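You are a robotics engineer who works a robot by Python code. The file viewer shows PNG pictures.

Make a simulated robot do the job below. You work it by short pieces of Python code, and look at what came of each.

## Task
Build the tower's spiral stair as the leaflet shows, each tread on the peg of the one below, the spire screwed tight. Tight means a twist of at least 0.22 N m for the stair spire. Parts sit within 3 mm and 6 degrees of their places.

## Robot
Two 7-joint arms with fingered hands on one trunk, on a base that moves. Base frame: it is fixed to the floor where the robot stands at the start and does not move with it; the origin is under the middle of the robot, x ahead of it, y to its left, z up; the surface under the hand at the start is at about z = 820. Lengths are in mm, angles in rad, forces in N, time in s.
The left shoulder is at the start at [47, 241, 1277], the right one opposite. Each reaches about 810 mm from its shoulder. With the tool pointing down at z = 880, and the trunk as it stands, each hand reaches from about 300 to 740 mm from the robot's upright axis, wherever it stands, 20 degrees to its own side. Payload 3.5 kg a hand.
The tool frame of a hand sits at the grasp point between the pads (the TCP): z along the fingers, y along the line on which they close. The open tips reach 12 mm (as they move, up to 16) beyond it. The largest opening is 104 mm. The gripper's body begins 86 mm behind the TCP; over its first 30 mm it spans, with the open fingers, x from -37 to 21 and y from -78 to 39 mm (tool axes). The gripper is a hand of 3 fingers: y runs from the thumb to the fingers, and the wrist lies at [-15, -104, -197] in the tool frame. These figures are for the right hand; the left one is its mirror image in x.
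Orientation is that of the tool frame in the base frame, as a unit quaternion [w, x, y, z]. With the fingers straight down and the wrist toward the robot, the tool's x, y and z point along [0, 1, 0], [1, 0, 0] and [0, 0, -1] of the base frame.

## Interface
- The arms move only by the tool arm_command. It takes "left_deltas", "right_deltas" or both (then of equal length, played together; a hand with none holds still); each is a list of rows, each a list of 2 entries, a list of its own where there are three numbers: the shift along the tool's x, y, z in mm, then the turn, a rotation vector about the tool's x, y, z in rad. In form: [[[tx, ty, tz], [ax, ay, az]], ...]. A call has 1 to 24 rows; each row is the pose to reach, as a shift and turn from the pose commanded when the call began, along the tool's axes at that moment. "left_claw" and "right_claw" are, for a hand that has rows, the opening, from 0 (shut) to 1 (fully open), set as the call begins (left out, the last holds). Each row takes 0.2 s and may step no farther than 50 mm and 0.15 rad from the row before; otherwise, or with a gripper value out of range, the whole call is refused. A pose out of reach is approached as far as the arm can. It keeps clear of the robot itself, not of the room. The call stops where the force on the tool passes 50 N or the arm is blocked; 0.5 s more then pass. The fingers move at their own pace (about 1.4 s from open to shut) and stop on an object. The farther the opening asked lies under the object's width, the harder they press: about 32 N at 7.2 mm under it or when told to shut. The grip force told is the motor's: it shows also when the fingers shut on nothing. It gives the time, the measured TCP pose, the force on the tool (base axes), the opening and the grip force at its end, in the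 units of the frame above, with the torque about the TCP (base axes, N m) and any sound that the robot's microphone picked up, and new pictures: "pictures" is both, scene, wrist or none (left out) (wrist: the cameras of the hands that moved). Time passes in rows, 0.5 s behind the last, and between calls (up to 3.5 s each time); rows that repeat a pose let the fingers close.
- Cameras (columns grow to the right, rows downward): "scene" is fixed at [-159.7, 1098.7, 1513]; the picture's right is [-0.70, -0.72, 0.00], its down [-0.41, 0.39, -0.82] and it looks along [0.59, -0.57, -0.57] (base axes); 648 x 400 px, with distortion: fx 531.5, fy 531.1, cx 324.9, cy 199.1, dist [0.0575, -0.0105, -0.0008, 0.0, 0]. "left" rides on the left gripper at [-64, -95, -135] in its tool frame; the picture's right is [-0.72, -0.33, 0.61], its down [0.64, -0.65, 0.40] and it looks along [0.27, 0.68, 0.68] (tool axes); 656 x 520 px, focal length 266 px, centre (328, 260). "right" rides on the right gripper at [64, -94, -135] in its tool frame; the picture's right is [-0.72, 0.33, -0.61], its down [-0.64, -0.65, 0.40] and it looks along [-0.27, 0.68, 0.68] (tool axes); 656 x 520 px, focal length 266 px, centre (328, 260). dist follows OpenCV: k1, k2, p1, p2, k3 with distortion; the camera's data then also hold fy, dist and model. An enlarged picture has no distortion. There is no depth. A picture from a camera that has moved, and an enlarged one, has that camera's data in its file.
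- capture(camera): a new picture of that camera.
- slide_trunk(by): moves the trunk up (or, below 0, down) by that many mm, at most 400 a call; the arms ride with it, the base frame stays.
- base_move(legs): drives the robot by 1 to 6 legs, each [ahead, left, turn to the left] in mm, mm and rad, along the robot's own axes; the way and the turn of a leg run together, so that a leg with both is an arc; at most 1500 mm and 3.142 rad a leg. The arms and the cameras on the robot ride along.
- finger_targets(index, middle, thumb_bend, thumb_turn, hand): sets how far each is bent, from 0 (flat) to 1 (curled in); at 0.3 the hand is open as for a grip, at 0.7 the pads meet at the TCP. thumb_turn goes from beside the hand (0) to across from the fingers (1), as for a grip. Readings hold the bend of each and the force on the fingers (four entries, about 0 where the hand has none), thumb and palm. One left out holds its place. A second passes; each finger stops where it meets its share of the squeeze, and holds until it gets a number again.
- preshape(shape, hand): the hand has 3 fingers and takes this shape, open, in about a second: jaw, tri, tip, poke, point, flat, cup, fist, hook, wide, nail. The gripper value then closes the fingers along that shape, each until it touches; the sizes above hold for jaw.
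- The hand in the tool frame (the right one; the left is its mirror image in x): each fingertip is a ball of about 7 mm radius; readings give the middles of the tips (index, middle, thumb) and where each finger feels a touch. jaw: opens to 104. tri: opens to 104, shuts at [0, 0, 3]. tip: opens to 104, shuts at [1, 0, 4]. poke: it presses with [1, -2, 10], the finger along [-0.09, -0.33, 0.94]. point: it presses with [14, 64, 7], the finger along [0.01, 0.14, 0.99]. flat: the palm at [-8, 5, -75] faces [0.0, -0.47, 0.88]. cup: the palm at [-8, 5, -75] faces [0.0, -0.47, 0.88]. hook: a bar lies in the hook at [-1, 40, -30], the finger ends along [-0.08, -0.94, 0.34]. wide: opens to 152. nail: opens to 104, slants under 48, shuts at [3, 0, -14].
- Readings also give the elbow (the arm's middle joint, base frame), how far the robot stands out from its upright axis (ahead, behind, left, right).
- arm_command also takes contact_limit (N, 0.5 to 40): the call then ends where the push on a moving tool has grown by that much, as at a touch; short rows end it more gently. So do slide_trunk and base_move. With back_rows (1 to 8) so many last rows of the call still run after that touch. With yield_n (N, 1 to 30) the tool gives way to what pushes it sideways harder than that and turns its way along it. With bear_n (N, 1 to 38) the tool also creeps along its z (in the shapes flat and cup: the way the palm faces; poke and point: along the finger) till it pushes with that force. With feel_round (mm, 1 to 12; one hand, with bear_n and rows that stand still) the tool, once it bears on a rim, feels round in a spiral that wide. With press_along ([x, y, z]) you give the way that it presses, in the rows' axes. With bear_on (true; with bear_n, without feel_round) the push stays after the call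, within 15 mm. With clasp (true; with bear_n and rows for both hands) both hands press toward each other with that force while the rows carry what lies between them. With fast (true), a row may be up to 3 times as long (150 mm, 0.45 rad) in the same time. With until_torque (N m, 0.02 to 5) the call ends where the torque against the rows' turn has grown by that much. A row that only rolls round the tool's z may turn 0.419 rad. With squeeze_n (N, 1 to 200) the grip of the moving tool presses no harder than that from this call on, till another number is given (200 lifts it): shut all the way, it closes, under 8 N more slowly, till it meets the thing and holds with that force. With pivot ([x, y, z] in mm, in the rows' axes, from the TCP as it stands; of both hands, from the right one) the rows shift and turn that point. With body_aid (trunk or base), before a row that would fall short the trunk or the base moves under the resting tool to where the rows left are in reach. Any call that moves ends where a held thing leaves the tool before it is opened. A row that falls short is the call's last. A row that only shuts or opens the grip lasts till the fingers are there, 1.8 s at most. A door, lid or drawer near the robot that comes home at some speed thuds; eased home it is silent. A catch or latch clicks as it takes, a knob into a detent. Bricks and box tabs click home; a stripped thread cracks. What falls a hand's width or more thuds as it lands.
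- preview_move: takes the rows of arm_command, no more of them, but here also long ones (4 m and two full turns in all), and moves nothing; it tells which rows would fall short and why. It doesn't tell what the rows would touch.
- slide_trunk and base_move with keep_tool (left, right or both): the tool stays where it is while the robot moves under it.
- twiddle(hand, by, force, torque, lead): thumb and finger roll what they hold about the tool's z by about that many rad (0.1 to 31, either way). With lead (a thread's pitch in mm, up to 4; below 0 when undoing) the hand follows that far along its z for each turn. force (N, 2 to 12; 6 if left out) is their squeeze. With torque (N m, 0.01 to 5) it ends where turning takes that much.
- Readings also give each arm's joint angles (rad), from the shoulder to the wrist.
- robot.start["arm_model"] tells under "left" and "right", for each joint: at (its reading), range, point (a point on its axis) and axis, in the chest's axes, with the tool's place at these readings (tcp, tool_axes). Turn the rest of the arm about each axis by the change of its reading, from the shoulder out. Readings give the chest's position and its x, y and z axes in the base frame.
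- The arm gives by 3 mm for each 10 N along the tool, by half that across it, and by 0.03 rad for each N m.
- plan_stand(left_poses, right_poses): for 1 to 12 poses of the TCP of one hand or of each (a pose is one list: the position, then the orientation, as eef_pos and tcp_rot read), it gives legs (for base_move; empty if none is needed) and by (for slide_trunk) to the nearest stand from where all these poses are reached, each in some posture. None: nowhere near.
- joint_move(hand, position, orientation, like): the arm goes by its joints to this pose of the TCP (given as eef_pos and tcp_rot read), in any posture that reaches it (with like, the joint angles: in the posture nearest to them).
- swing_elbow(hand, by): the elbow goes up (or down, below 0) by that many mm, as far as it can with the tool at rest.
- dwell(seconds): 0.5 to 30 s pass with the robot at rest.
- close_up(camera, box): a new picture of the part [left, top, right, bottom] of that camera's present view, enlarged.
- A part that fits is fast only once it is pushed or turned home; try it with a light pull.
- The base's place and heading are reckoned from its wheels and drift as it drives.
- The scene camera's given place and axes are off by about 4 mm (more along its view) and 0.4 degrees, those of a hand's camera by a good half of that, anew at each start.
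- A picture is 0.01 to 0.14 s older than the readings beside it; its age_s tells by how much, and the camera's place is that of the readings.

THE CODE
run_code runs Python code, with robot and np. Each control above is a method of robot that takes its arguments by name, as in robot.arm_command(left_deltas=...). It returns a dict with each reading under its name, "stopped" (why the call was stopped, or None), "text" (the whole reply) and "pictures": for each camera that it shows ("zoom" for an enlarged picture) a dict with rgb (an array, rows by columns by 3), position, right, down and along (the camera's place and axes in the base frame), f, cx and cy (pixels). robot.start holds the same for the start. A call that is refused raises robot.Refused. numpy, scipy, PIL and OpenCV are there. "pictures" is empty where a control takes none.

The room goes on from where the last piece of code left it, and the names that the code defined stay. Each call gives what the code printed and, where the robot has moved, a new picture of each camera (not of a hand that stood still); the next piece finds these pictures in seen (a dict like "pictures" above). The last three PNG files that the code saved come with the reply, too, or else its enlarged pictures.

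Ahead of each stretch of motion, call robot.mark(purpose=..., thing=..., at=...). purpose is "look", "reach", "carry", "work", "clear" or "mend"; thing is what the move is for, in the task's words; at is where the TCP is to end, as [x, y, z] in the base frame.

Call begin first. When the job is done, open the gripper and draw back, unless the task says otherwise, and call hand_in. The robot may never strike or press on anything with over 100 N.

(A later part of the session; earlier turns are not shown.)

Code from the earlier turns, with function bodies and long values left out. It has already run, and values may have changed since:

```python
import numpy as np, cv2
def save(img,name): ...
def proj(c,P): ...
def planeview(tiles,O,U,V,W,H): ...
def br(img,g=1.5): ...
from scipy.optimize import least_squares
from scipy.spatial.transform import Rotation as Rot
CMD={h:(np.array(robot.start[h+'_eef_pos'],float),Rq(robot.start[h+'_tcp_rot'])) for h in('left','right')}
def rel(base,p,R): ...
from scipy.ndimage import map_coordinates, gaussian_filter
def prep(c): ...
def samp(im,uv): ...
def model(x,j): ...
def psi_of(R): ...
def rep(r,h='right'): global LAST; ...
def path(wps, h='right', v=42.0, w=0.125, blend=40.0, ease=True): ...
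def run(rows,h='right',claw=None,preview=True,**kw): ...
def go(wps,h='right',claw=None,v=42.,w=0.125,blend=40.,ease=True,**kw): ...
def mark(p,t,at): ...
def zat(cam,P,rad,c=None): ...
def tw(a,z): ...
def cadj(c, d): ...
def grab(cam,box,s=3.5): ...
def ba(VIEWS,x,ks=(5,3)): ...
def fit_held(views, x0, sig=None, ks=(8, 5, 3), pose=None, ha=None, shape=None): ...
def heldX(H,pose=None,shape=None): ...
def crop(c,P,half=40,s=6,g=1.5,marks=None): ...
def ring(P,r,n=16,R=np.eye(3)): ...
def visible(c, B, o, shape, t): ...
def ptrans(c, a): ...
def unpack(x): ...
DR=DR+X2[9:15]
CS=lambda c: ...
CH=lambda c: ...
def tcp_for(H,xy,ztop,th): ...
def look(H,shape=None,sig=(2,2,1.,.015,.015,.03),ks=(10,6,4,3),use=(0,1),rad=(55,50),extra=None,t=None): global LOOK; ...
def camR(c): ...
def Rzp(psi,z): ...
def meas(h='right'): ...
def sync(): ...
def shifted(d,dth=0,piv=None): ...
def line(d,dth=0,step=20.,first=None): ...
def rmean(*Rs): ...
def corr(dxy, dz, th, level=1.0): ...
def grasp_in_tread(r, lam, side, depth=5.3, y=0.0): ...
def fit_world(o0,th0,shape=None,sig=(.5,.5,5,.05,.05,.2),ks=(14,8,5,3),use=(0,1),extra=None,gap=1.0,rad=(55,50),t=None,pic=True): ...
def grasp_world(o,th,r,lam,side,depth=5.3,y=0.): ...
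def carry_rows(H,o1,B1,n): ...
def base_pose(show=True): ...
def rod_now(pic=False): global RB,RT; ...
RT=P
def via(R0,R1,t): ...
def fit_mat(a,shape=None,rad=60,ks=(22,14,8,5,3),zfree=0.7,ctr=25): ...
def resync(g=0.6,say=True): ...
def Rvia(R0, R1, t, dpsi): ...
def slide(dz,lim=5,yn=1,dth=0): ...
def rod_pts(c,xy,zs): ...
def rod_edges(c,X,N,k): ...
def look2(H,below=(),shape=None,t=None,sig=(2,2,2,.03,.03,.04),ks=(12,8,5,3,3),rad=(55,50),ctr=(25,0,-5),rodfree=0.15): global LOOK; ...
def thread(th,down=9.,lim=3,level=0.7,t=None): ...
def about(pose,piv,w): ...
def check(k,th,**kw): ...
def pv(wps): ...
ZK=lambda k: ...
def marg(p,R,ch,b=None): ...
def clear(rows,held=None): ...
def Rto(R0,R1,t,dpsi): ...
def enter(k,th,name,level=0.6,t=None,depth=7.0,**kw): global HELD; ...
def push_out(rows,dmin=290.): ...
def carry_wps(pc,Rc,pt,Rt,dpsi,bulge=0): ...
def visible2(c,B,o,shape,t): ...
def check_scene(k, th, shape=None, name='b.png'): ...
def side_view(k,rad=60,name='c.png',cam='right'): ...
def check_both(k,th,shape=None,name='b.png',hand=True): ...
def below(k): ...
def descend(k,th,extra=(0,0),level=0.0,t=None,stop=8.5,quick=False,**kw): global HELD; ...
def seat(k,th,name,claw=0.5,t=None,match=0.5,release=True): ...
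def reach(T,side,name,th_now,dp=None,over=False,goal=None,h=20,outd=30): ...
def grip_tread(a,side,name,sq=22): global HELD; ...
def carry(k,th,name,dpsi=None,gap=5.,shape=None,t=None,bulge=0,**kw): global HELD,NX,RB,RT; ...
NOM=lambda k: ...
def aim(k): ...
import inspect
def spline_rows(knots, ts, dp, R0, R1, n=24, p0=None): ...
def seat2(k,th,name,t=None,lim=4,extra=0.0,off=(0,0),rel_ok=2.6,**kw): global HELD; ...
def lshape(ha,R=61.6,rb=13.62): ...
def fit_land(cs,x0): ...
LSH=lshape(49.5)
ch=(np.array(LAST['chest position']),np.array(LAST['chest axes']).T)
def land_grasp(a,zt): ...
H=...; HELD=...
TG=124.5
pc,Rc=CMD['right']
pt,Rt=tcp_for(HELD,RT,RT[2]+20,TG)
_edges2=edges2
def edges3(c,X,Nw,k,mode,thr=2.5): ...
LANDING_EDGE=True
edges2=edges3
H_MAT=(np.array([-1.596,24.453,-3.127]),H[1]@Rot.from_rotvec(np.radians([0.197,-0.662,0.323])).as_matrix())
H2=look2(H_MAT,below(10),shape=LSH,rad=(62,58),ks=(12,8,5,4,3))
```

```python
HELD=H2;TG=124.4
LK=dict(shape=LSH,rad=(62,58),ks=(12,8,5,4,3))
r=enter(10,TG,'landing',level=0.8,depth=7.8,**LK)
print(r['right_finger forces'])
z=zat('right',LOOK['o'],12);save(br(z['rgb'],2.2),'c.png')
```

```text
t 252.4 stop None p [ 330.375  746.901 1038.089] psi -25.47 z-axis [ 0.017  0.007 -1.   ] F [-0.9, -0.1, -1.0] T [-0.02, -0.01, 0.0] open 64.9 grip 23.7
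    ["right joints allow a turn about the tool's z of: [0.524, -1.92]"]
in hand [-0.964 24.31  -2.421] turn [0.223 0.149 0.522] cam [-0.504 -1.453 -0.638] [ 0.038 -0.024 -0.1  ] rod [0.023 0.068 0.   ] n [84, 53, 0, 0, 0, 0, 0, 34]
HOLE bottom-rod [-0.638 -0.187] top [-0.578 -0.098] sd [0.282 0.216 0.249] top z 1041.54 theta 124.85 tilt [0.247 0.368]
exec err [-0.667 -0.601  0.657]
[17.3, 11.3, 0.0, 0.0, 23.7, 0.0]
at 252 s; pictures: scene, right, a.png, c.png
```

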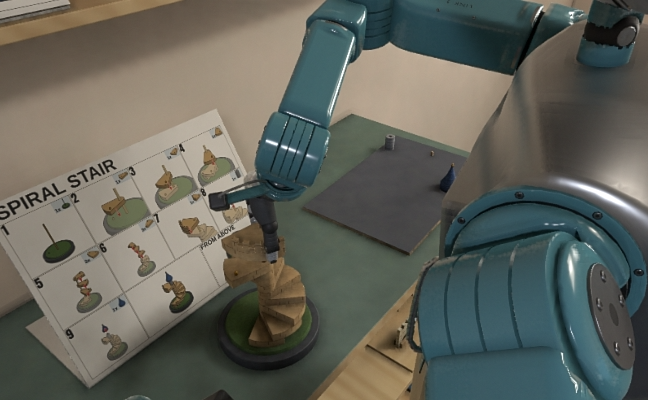

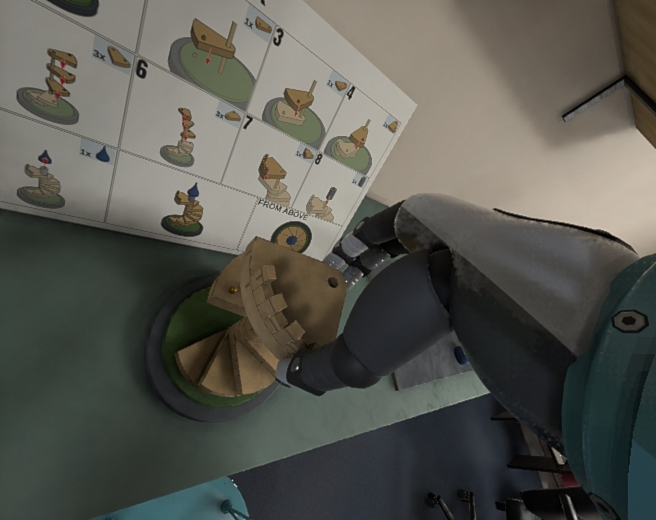

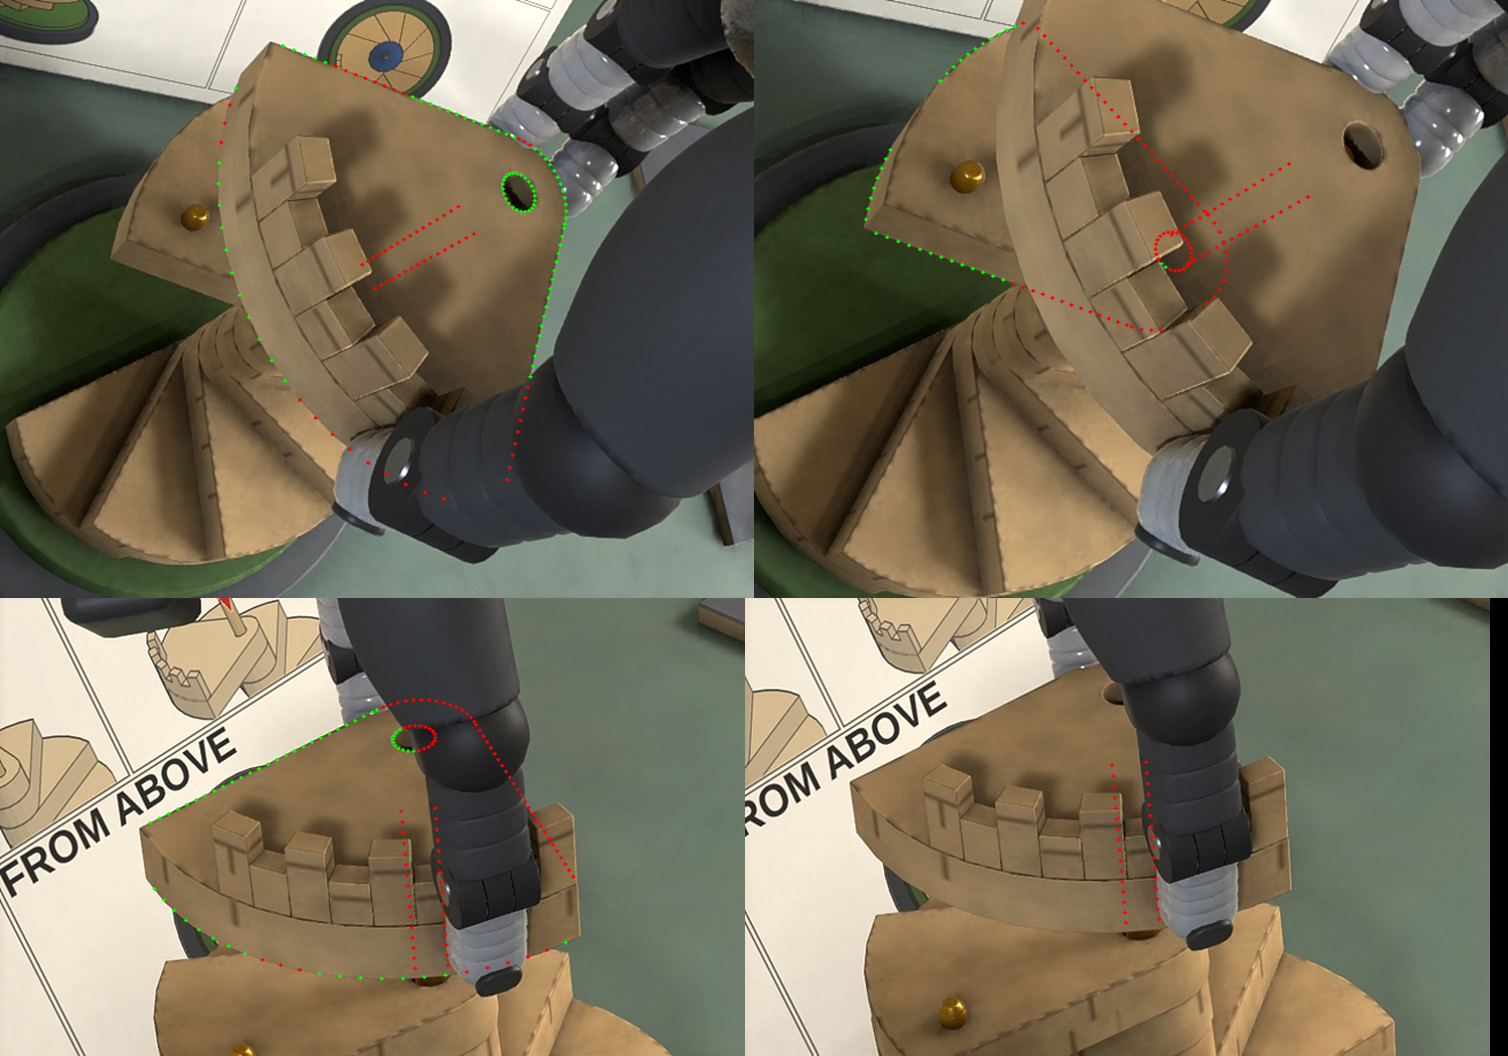

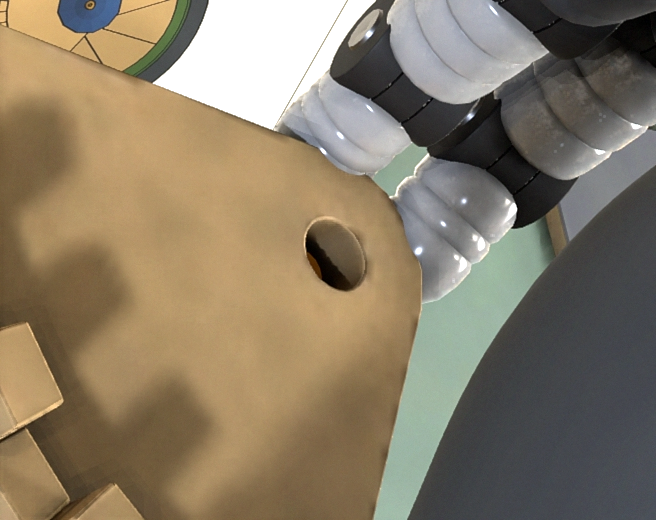

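```python
r=descend(10,TG,extra=(0.08,-0.1),stop=10,**LK)
z=zat('right',LOOK['o'],12);save(br(z['rgb'],2.2),'c.png')
```

```text
t 253.9 stop stopped in row 5 (right hand): the force on the tool changed by as much as was asked; the commanded pose now lies on the row's line, as far along as the tool got p [ 331.558  748.215 1036.047] psi -25.98 z-axis [ 0.017  0.007 -1.   ] F [-0.4, -0.1, 0.4] T [0.0, -0.05, -0.01] open 64.9 grip 24.1
    ["right joints allow a turn about the tool's z of: [0.524, -1.92]", "stopped in row 5 (right hand): the force on the tool changed by as much as was asked; the commanded pose now lies on the row's line, as far along as the tool got"]
[17.2, 11.5, 0.0, 0.0, 24.1, 0.0]
in hand [-1.074 24.276 -2.601] turn [0.361 0.267 1.287] cam [-0.064 -0.644 -0.09 ] [ 0.049 -0.016 -0.022] rod [0.007 0.072 0.   ] n [88, 52, 0, 0, 0, 0, 0, 31]
HOLE bottom-rod [-0.03  -0.125] top [0.048 0.064] sd [0.265 0.22  0.256] top z 1039.25 theta 125.59 tilt [0.323 0.781]
exec err [ 0.007  0.216 42.165]
at 254 s; pictures: scene, a.png, c.png
```

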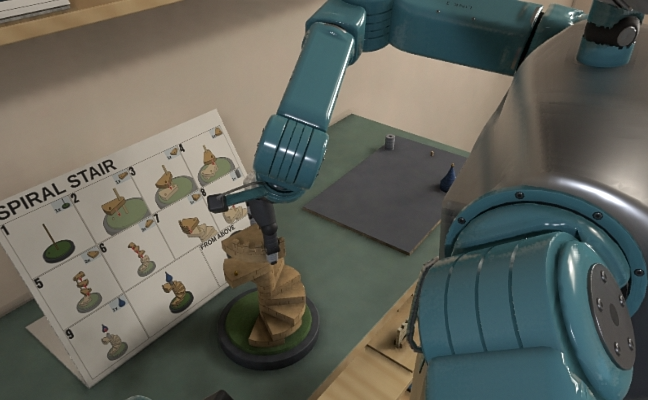

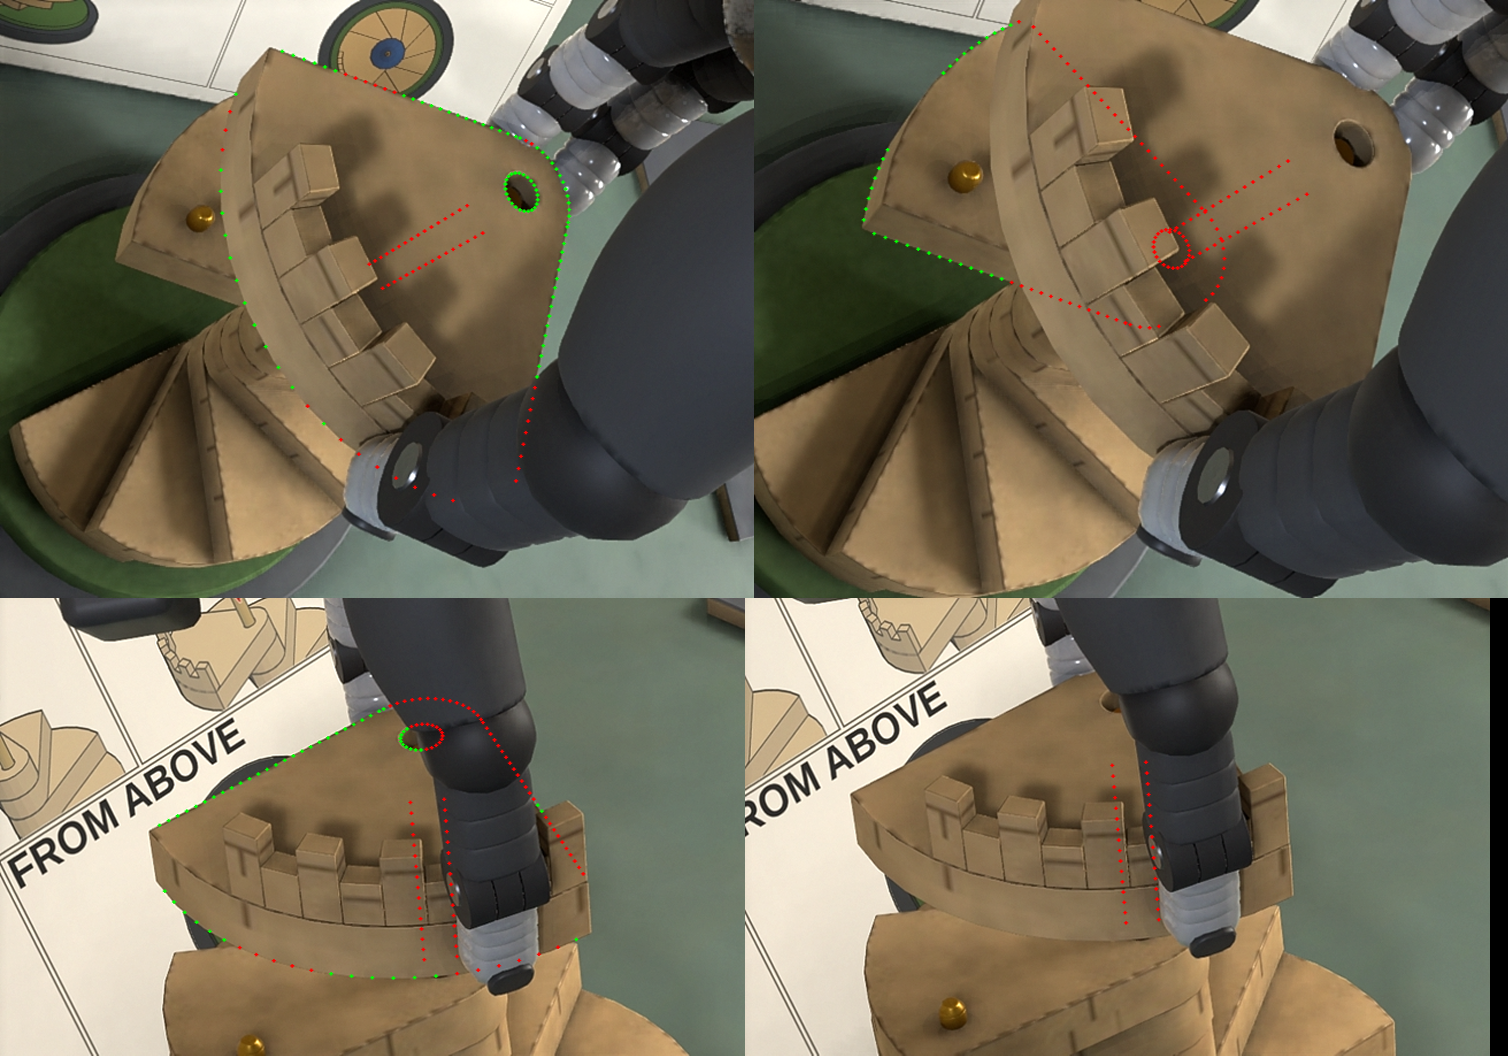

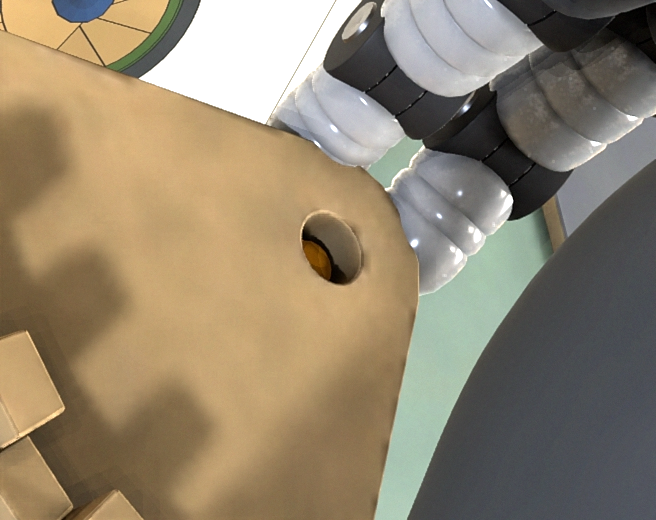

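```python
z=prep(zat('right',LOOK['o'],5));c=cadj(z,DR)
# register this picture by the hole's own rim
B,o=LOOK['B'],LOOK['o'];a=np.arange(36)*np.pi/18;N=np.c_[np.cos(a),np.sin(a),0*a]
o2=o.copy()
for k in(10,5,3):
    tg,n,ok=_edges2(c,o2+4.5*N@B.T,-N@B.T,k,np.zeros(36,int),thr=1.0)
    s=least_squares(lambda x:((proj(c,np.r_[x,o[2]]+4.5*N@B.T)-tg)*n).sum(1)[ok],o2[:2],loss='soft_l1');o2=np.r_[s.x,o[2]]
print(o2-o,ok.sum())
s=30.;V=[]
for zz in(RT[2],):
    img=br(planeview([c],np.r_[o2[:2]+[-10,10],zz],np.array([1/s,0,0]),np.array([0,-1/s,0]),600,600),3.0)
    for rr,col in((2.9,(0,255,0)),(3.6,(0,200,255))): cv2.circle(img,(300,300),int(rr*s),col,1,cv2.LINE_AA)
    cv2.drawMarker(img,(300,300),(255,255,255));V.append(img)
save(V[0],'c.png')
```

```text
[-0.804 -0.224  0.   ] 36
at 254 s; pictures: c.png
```

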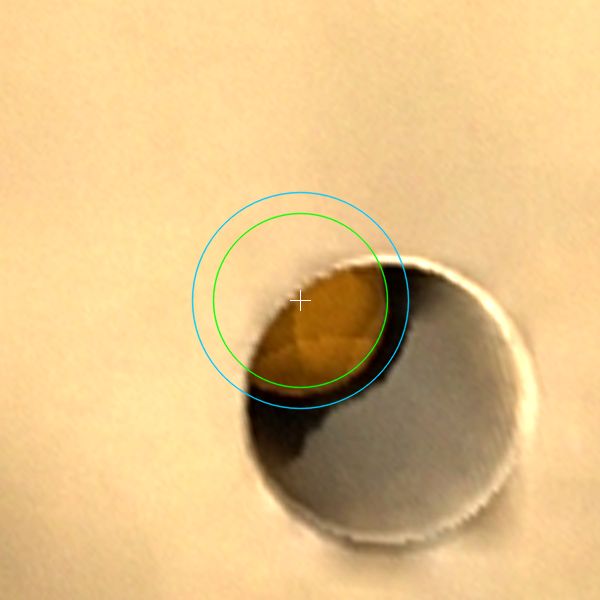

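```python
CMD['right']=(LOOK['pt'],LOOK['Rt']);p1,R1=corr(np.array([0.0,-0.15]),0,124.9,0.5)
rows=[(p1+[a,b,-z],R1) for a,b,z in((-0.1,-0.45,0.1),(0.45,-0.1,0.3),(0.1,0.4,0.5),(-0.45,0.05,0.7),(0,-0.1,1.0),(0,0,2),(0,0,3.5))]
r=run(rows,contact_limit=5)
if not r['stopped']:
    D=LOOK['o'][2]-ZK(10)-10
    r=run([(p1-[0,0,z],R1) for z in np.linspace(3.5,D,4)[1:]],contact_limit=7)
print(r['right_finger forces']);HELD=look2(HELD,below(10),**LK)
```

```text
t 256.2 stop stopped in row 7 (right hand): the force on the tool changed by as much as was asked; the commanded pose now lies on the row's line, as far along as the tool got p [ 330.795  746.941 1035.959] psi -26.40 z-axis [ 0.023  0.018 -1.   ] F [-0.6, 0.0, 1.7] T [-0.06, -0.06, 0.03] open 65.6 grip 24.1
    ["right joints allow a turn about the tool's z of: [0.524, -1.92]", "stopped in row 7 (right hand): the force on the tool changed by as much as was asked; the commanded pose now lies on the row's line, as far along as the tool got"]
[16.9, 11.1, 0.1, 0.0, 23.0, 0.0]
in hand [-0.828 24.063 -2.737] turn [ 0.348  0.348 -1.104] cam [-0.906 -1.866 -0.035] [ 0.008 -0.03  -0.019] rod [0.033 0.083 0.   ] n [87, 52, 0, 0, 0, 0, 0, 34]
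HOLE bottom-rod [ 0.033 -0.261] top [ 0.066 -0.119] sd [0.279 0.233 0.292] top z 1039.20 theta 124.04 tilt [0.137 0.593]
at 256 s; pictures: scene, a.png
```

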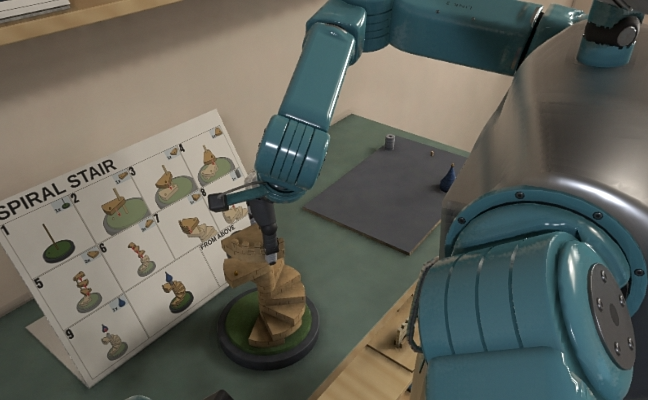

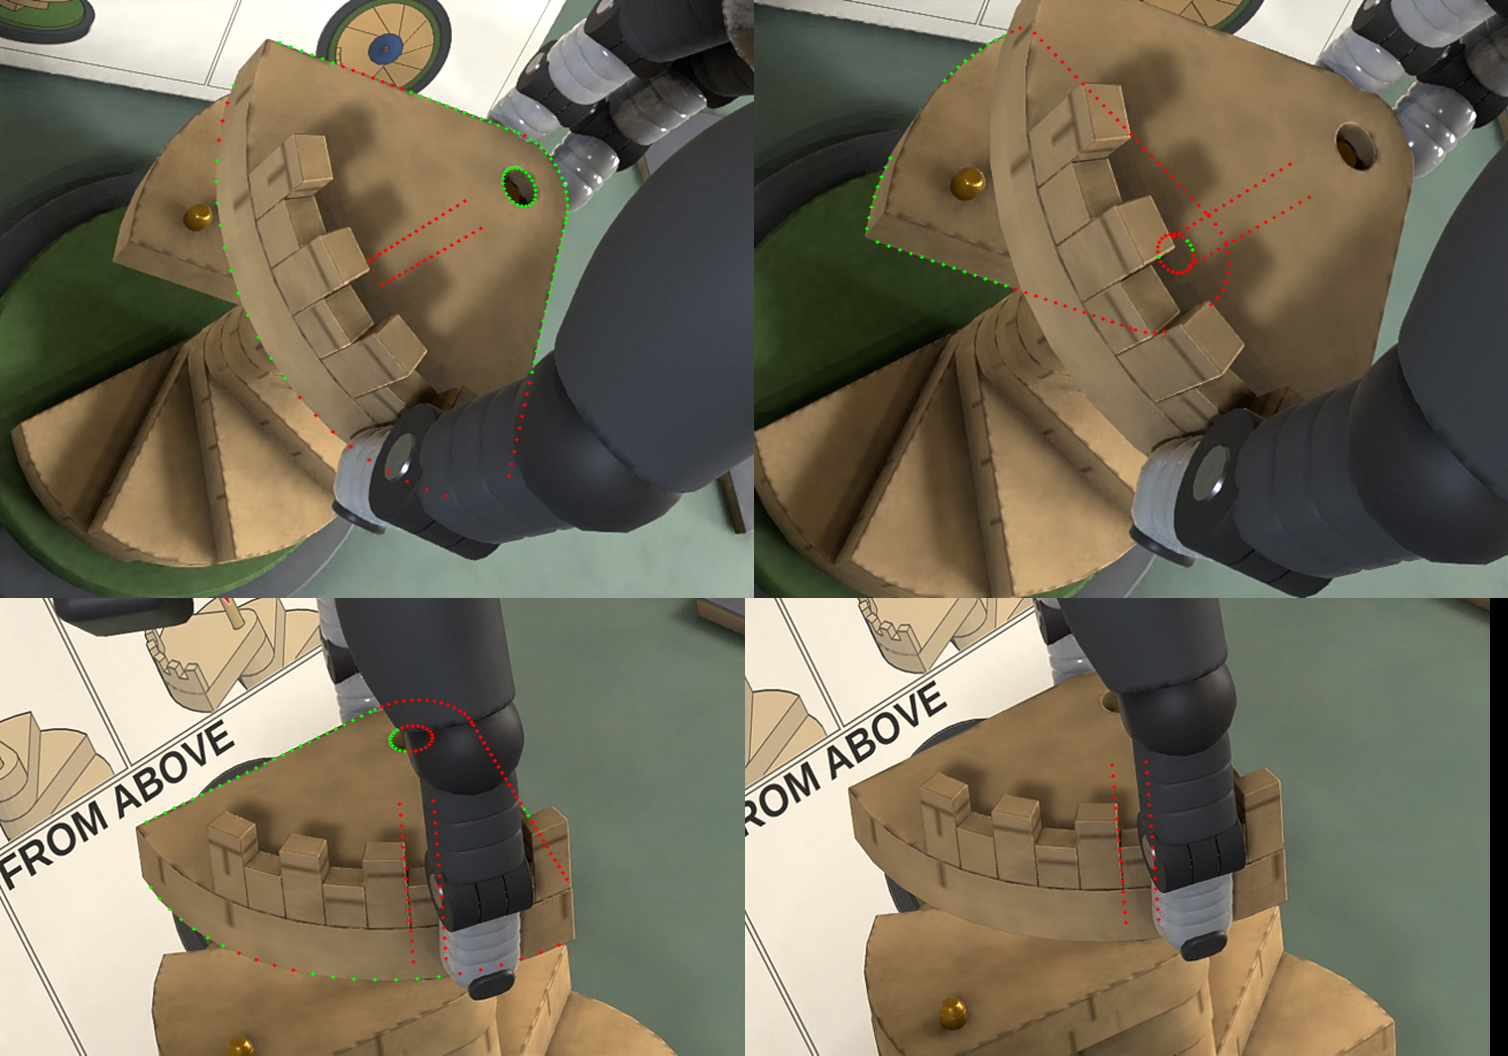

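```python
CMD['right']=(LOOK['pt'],LOOK['Rt']);pc,Rc=CMD['right']
r=robot.arm_command(right_deltas=[[[0,0,0],[0,0,0]]]*3,bear_n=3.5,feel_round=1.2,press_along=[float(v) for v in Rc.T@[0,0,-1.]]);rep(r,'right');CMD['right']=meas()
print(r['text'][-900:])
print(r['right_finger forces']);HELD=look2(HELD,below(10),**LK);print('above seat',LOOK['o'][2]-ZK(10))
```

```text
t 272.9 stop None p [ 330.909  747.255 1033.653] psi -26.42 z-axis [ 0.022  0.017 -1.   ] F [2.4, 1.8, -1.5] T [-0.02, 0.01, 0.03] open 64.0 grip 24.3
    ["right joints allow a turn about the tool's z of: [0.524, -1.92]", 'the right tool went since the first touch: [-0.9, -0.1, -2.5]']
rist_force: [2.4, 1.8, -1.5]
right_mean force: [-0.67, 0.04, 1.01]
right_ft_torque: [-0.02, 0.01, 0.03]
right_opening: 64.0
right_gripper_force: 24.3
right_shape: jaw
right_bend: [0.44, 0.46, 0.47, 1.0]
right_finger forces: [18.6, 10.5, 0.1, 0.0, 23.0, 0.0]
right_fingertips: [[4.5, 41.6, 4.0], [-11.4, 37.3, 4.8], [0.4, -42.0, 3.0]]
right_touch: [[3.2, 38.1, 4.0], [-8.0, 35.0, 3.4], [0.0, -37.5, 3.2]]
right_joint angles: [1.78, -0.007, -1.847, 1.838, 1.286, -1.833, 2.625]
right_elbow: [346.9, 535.8, 1310.0]
right joints allow a turn about the tool's z of: [0.524, -1.92]
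the right tool went since the first touch: [-0.9, -0.1, -2.5]
trunk travel left (down, up): [-374.0, 380.0]
robot x, y, heading: [-49.9, 624.4, 0.331]
stands out: [451.0, 240.0, 573.0, 298.0]
chest position: [-23.4, 632.0, 1279.7]
chest axes: [[0.9421, 0.3265, -0.0765], [-0.3275, 0.9449, -0.0001], [0.0723, 0.0252, 0.9971]]
[18.6, 10.5, 0.1, 0.0, 23.0, 0.0]
in hand [-0.953 24.024 -2.493] turn [-0.454 -0.839  0.626] cam [-0.523 -0.677 -0.405] [ 0.028 -0.061  0.   ] rod [0.012 0.09  0.   ] n [88, 51, 0, 0, 0, 0, 0, 35]
HOLE bottom-rod [-1.105 -0.165] top [-1.047 -0.243] sd [0.29  0.261 0.298] top z 1036.58 theta 124.66 tilt [ 0.24  -0.323]
above seat 49.690733204032426
at 273 s; pictures: scene, a.png
```

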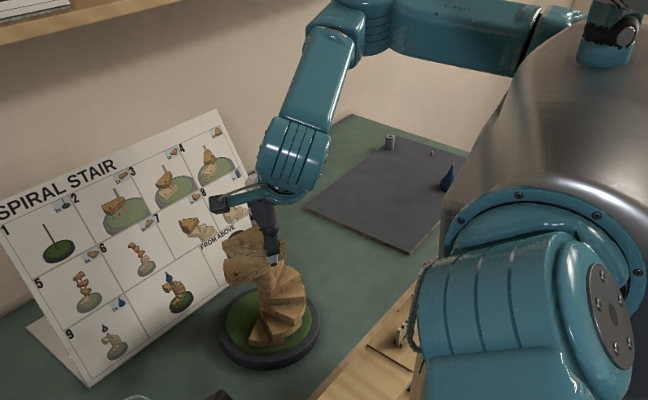

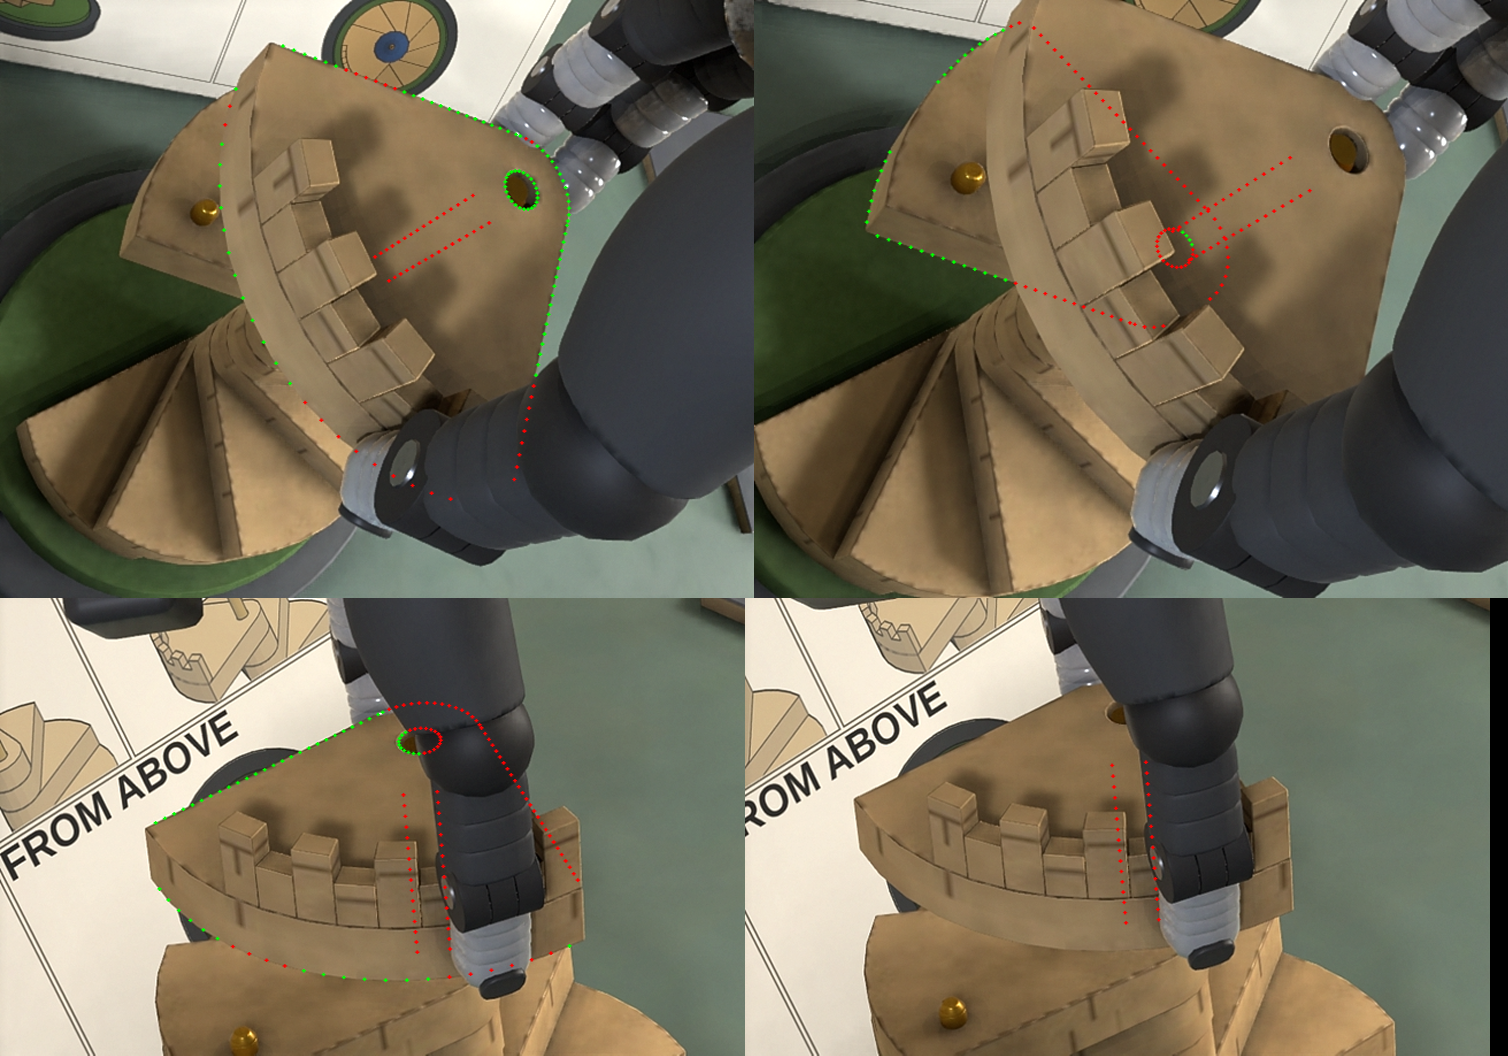

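```python
CMD['right']=(LOOK['pt'],LOOK['Rt']);p1,R1=corr(np.array([0.4,0.25]),0,124.3,0.0)
D=LOOK['o'][2]-ZK(10)-10
r=run([(p1-[0,0,z],R1) for z in np.r_[1.5,np.linspace(1.5,D,4)[1:]]],contact_limit=7)
print(r['right_finger forces']);HELD=look2(HELD,below(10),**LK);print('above seat',LOOK['o'][2]-ZK(10))
```

```text
t 275.0 stop None p [331.574 747.217 995.43 ] psi -26.87 z-axis [ 0.021  0.016 -1.   ] F [0.5, 0.3, 0.0] T [-0.01, 0.0, 0.0] open 63.5 grip 24.1
    ["right joints allow a turn about the tool's z of: [0.524, -2.269]"]
[16.8, 10.0, 0.0, 0.0, 23.3, 0.0]
in hand [-0.358 23.721 -3.043] turn [ 0.595  0.358 -0.76 ] cam [-0.915 -0.386 -0.122] [ 0.207  0.008 -0.014] rod [-0.022  0.063  0.036] n [61, 34, 19, 18, 17, 0, 0, 26]
HOLE bottom-rod [-0.121  0.169] top [-0.012  0.268] sd [0.226 0.237 0.27 ] top z 998.70 theta 123.54 tilt [0.452 0.411]
above seat 11.813075286091248
at 275 s; pictures: scene, right, a.png
```

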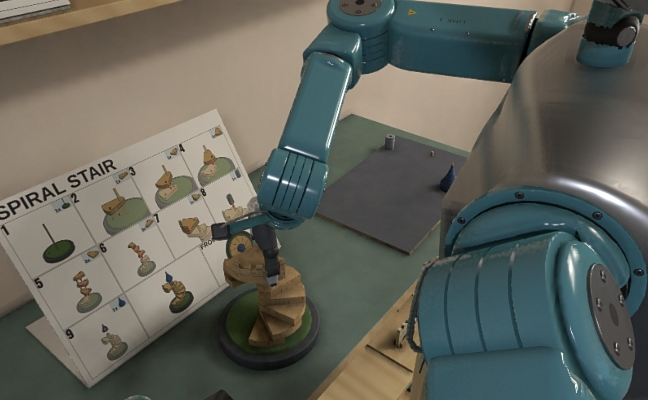

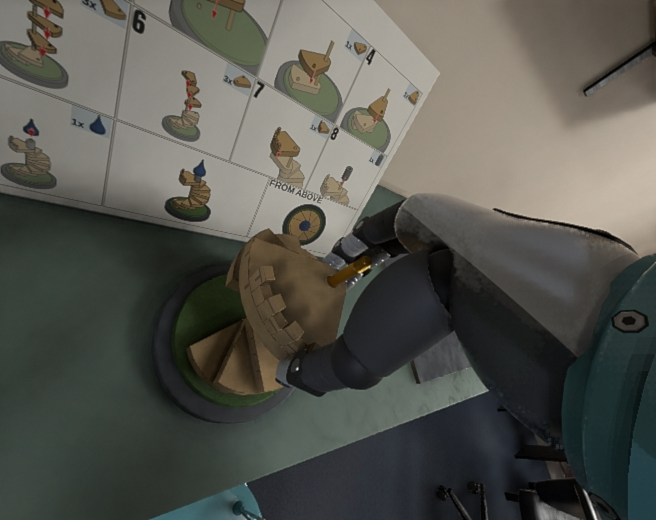

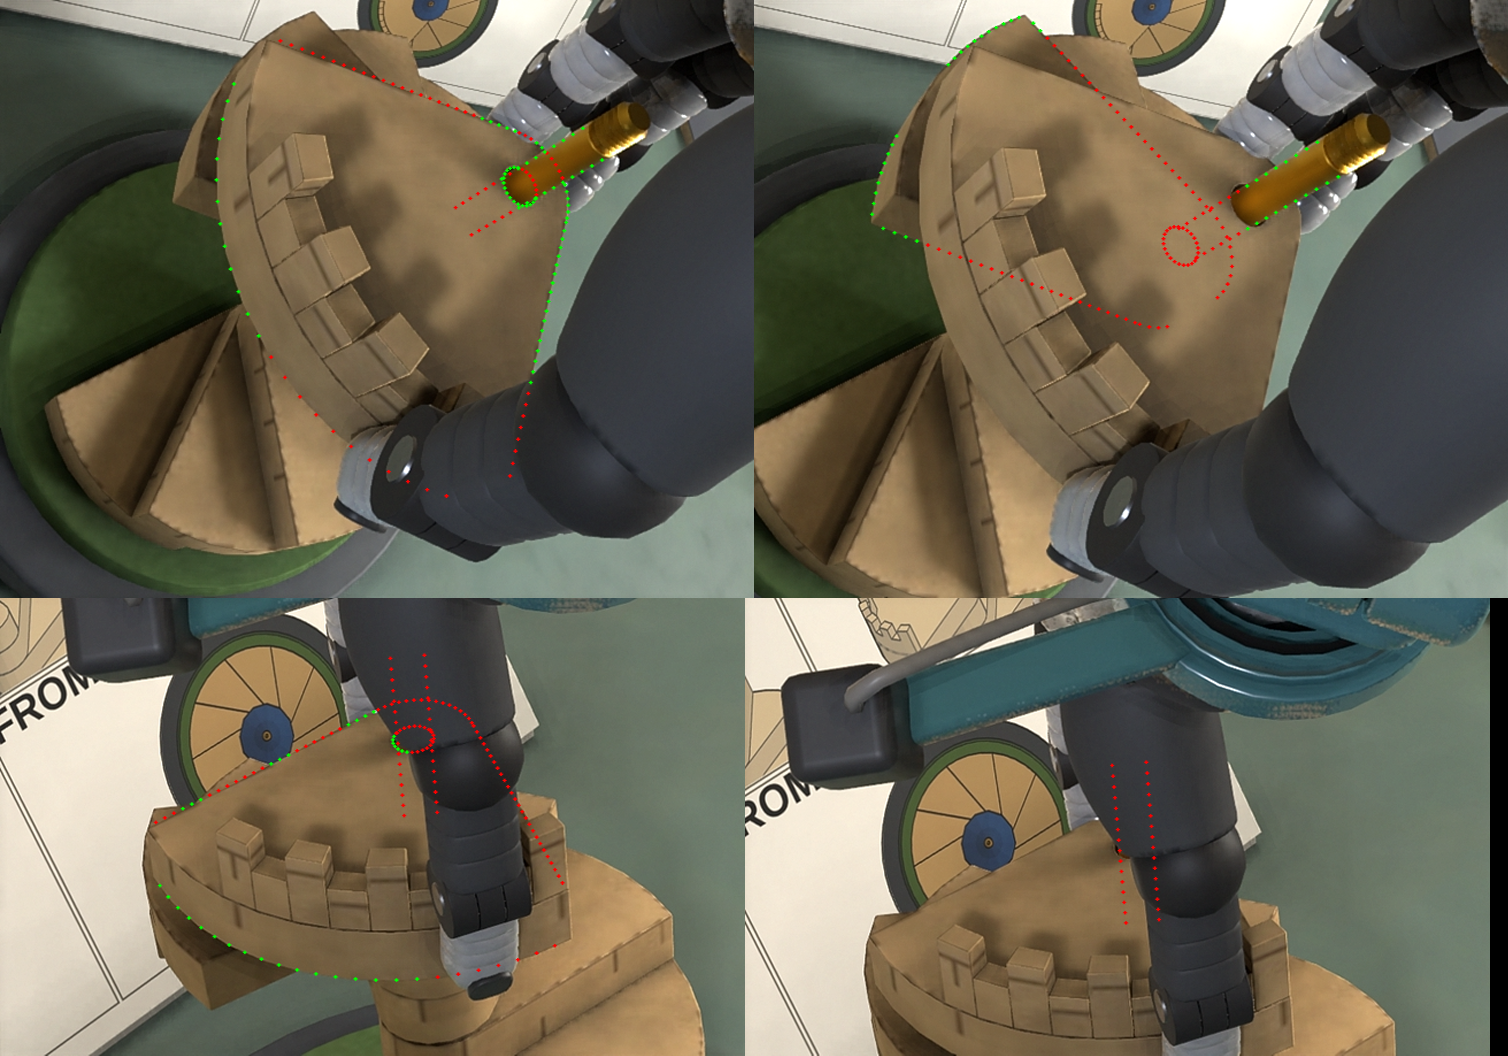

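```python
ok=seat2(10,LOOK['th'],'landing',extra=0.3,lim=5,rel_ok=-9,**LK)
```

```text
t 277.3 stop stopped in row 7 (right hand): the force on the tool changed by as much as was asked; the commanded pose now lies on the row's line, as far along as the tool got p [331.002 747.09  984.591] psi -26.83 z-axis [ 0.023  0.015 -1.   ] F [0.9, -0.4, 1.5] T [-0.06, -0.03, 0.02] open 57.1 grip 24.3
    ["right joints allow a turn about the tool's z of: [0.524, -2.269]", "stopped in row 7 (right hand): the force on the tool changed by as much as was asked; the commanded pose now lies on the row's line, as far along as the tool got"]
[16.7, 10.1, 0.0, 0.1, 22.6, 0.0]
in hand [-0.613 23.944 -3.575] turn [-0.336 -1.191  1.115] cam [-1.097 -0.553  0.147] [ 0.033 -0.047 -0.025] rod [-0.054  0.005  0.028] n [46, 15, 20, 23, 26, 0, 0, 25]
HOLE bottom-rod [-0.913  0.127] top [-0.698 -0.062] sd [0.326 0.408 0.486] top z 987.90 theta 124.61 tilt [ 0.891 -0.785]
above seat 1.01
at 277 s; pictures: scene, right, a.png
```

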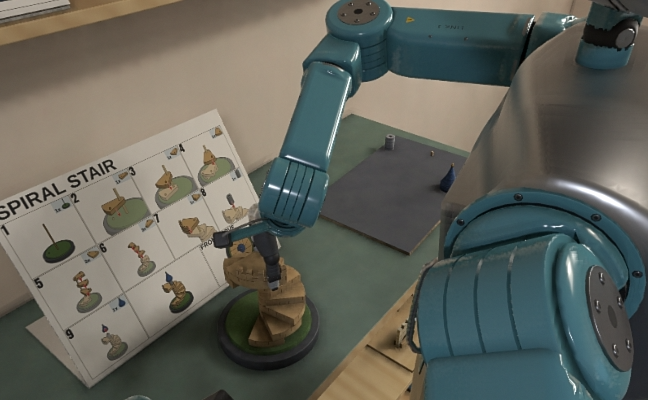

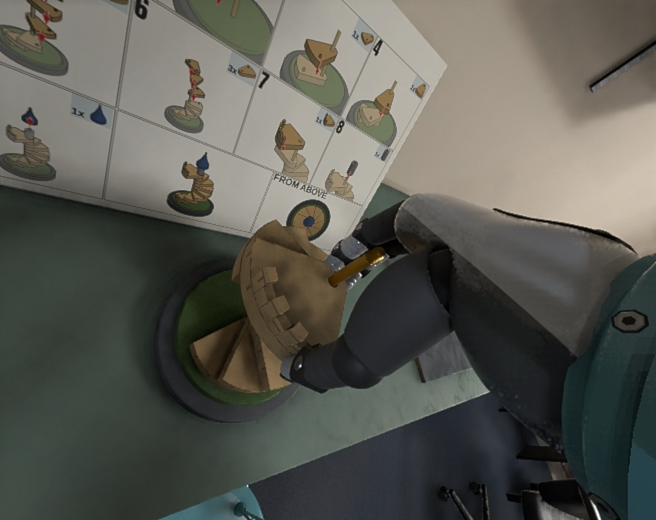

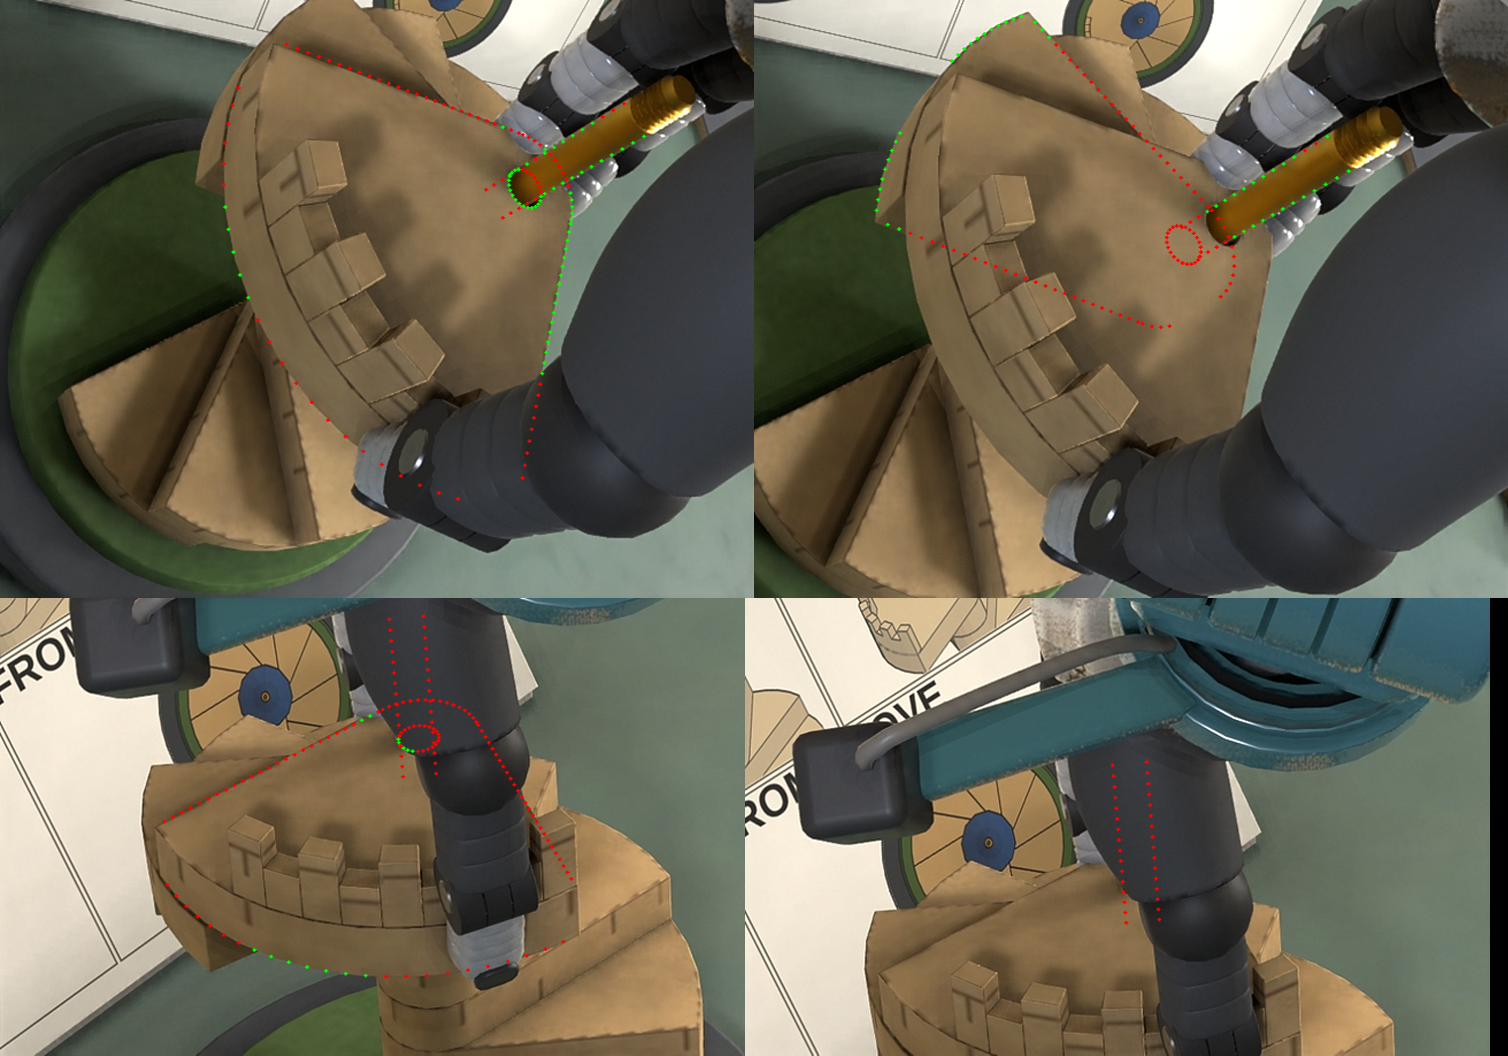

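```python
CMD['right']=(LOOK['pt'],LOOK['Rt']);mark('clear','landing',LOOK['pt']+[0,0,0.2])
r=run([(LOOK['pt']+[0,0,0.2],LOOK['Rt'])],claw=0.88)
LANDING_EDGE=False
NX10=check_both(10,124.6,shape=LSH)
zs=prep(zat('scene',np.array([613,125,850.]),5));cS=CS(zs)
im=crop(cS,np.array([613,125,850.]),half=70,s=5,g=1.6,marks=np.r_[ring(np.array([613,125,866.]),10.5),ring(np.array([613,125,830.5]),10.5)])
save(im[0],'c.png');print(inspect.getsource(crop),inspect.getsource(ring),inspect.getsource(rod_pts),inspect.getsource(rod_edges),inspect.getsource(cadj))
```

```text
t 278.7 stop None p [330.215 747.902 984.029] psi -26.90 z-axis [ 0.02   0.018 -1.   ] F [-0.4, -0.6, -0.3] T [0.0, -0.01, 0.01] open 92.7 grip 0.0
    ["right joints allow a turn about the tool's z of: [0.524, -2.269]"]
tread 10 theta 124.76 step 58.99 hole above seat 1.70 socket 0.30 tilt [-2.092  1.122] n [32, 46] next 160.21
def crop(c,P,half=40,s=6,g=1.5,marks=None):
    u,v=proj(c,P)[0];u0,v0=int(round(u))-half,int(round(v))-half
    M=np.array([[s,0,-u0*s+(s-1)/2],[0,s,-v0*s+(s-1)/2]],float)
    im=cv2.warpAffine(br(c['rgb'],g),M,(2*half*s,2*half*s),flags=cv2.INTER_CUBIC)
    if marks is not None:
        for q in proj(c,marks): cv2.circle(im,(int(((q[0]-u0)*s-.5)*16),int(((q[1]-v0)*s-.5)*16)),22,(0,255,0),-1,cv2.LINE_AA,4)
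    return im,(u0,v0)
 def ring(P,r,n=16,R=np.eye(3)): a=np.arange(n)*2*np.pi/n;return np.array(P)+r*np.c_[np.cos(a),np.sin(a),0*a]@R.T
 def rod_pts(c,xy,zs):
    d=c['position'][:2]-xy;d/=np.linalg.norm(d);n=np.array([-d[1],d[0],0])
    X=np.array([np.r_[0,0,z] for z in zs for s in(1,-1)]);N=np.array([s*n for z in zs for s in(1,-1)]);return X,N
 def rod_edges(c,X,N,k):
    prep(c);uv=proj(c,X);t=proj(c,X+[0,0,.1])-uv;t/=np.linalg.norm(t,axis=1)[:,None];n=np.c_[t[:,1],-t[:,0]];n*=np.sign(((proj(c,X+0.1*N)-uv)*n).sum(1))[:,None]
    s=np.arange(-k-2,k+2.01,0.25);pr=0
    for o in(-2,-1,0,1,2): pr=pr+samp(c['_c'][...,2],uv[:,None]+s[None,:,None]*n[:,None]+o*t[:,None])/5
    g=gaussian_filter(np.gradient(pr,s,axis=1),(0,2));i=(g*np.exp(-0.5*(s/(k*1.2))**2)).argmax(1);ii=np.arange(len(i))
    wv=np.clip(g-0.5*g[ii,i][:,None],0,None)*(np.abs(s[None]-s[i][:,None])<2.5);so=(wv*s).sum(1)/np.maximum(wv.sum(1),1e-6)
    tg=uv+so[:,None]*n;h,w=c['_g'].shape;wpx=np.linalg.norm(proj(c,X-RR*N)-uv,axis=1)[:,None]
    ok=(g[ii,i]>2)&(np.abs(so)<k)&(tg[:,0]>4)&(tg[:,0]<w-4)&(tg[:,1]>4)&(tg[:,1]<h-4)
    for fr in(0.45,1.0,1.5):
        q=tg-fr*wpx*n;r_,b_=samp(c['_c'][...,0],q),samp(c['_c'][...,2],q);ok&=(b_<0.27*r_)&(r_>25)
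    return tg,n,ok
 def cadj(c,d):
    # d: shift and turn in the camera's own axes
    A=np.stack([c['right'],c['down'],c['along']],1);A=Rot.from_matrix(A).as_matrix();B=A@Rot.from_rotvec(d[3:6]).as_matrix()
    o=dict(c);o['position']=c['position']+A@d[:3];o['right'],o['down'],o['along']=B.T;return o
at 279 s; pictures: scene, right, b.png, c.png
```

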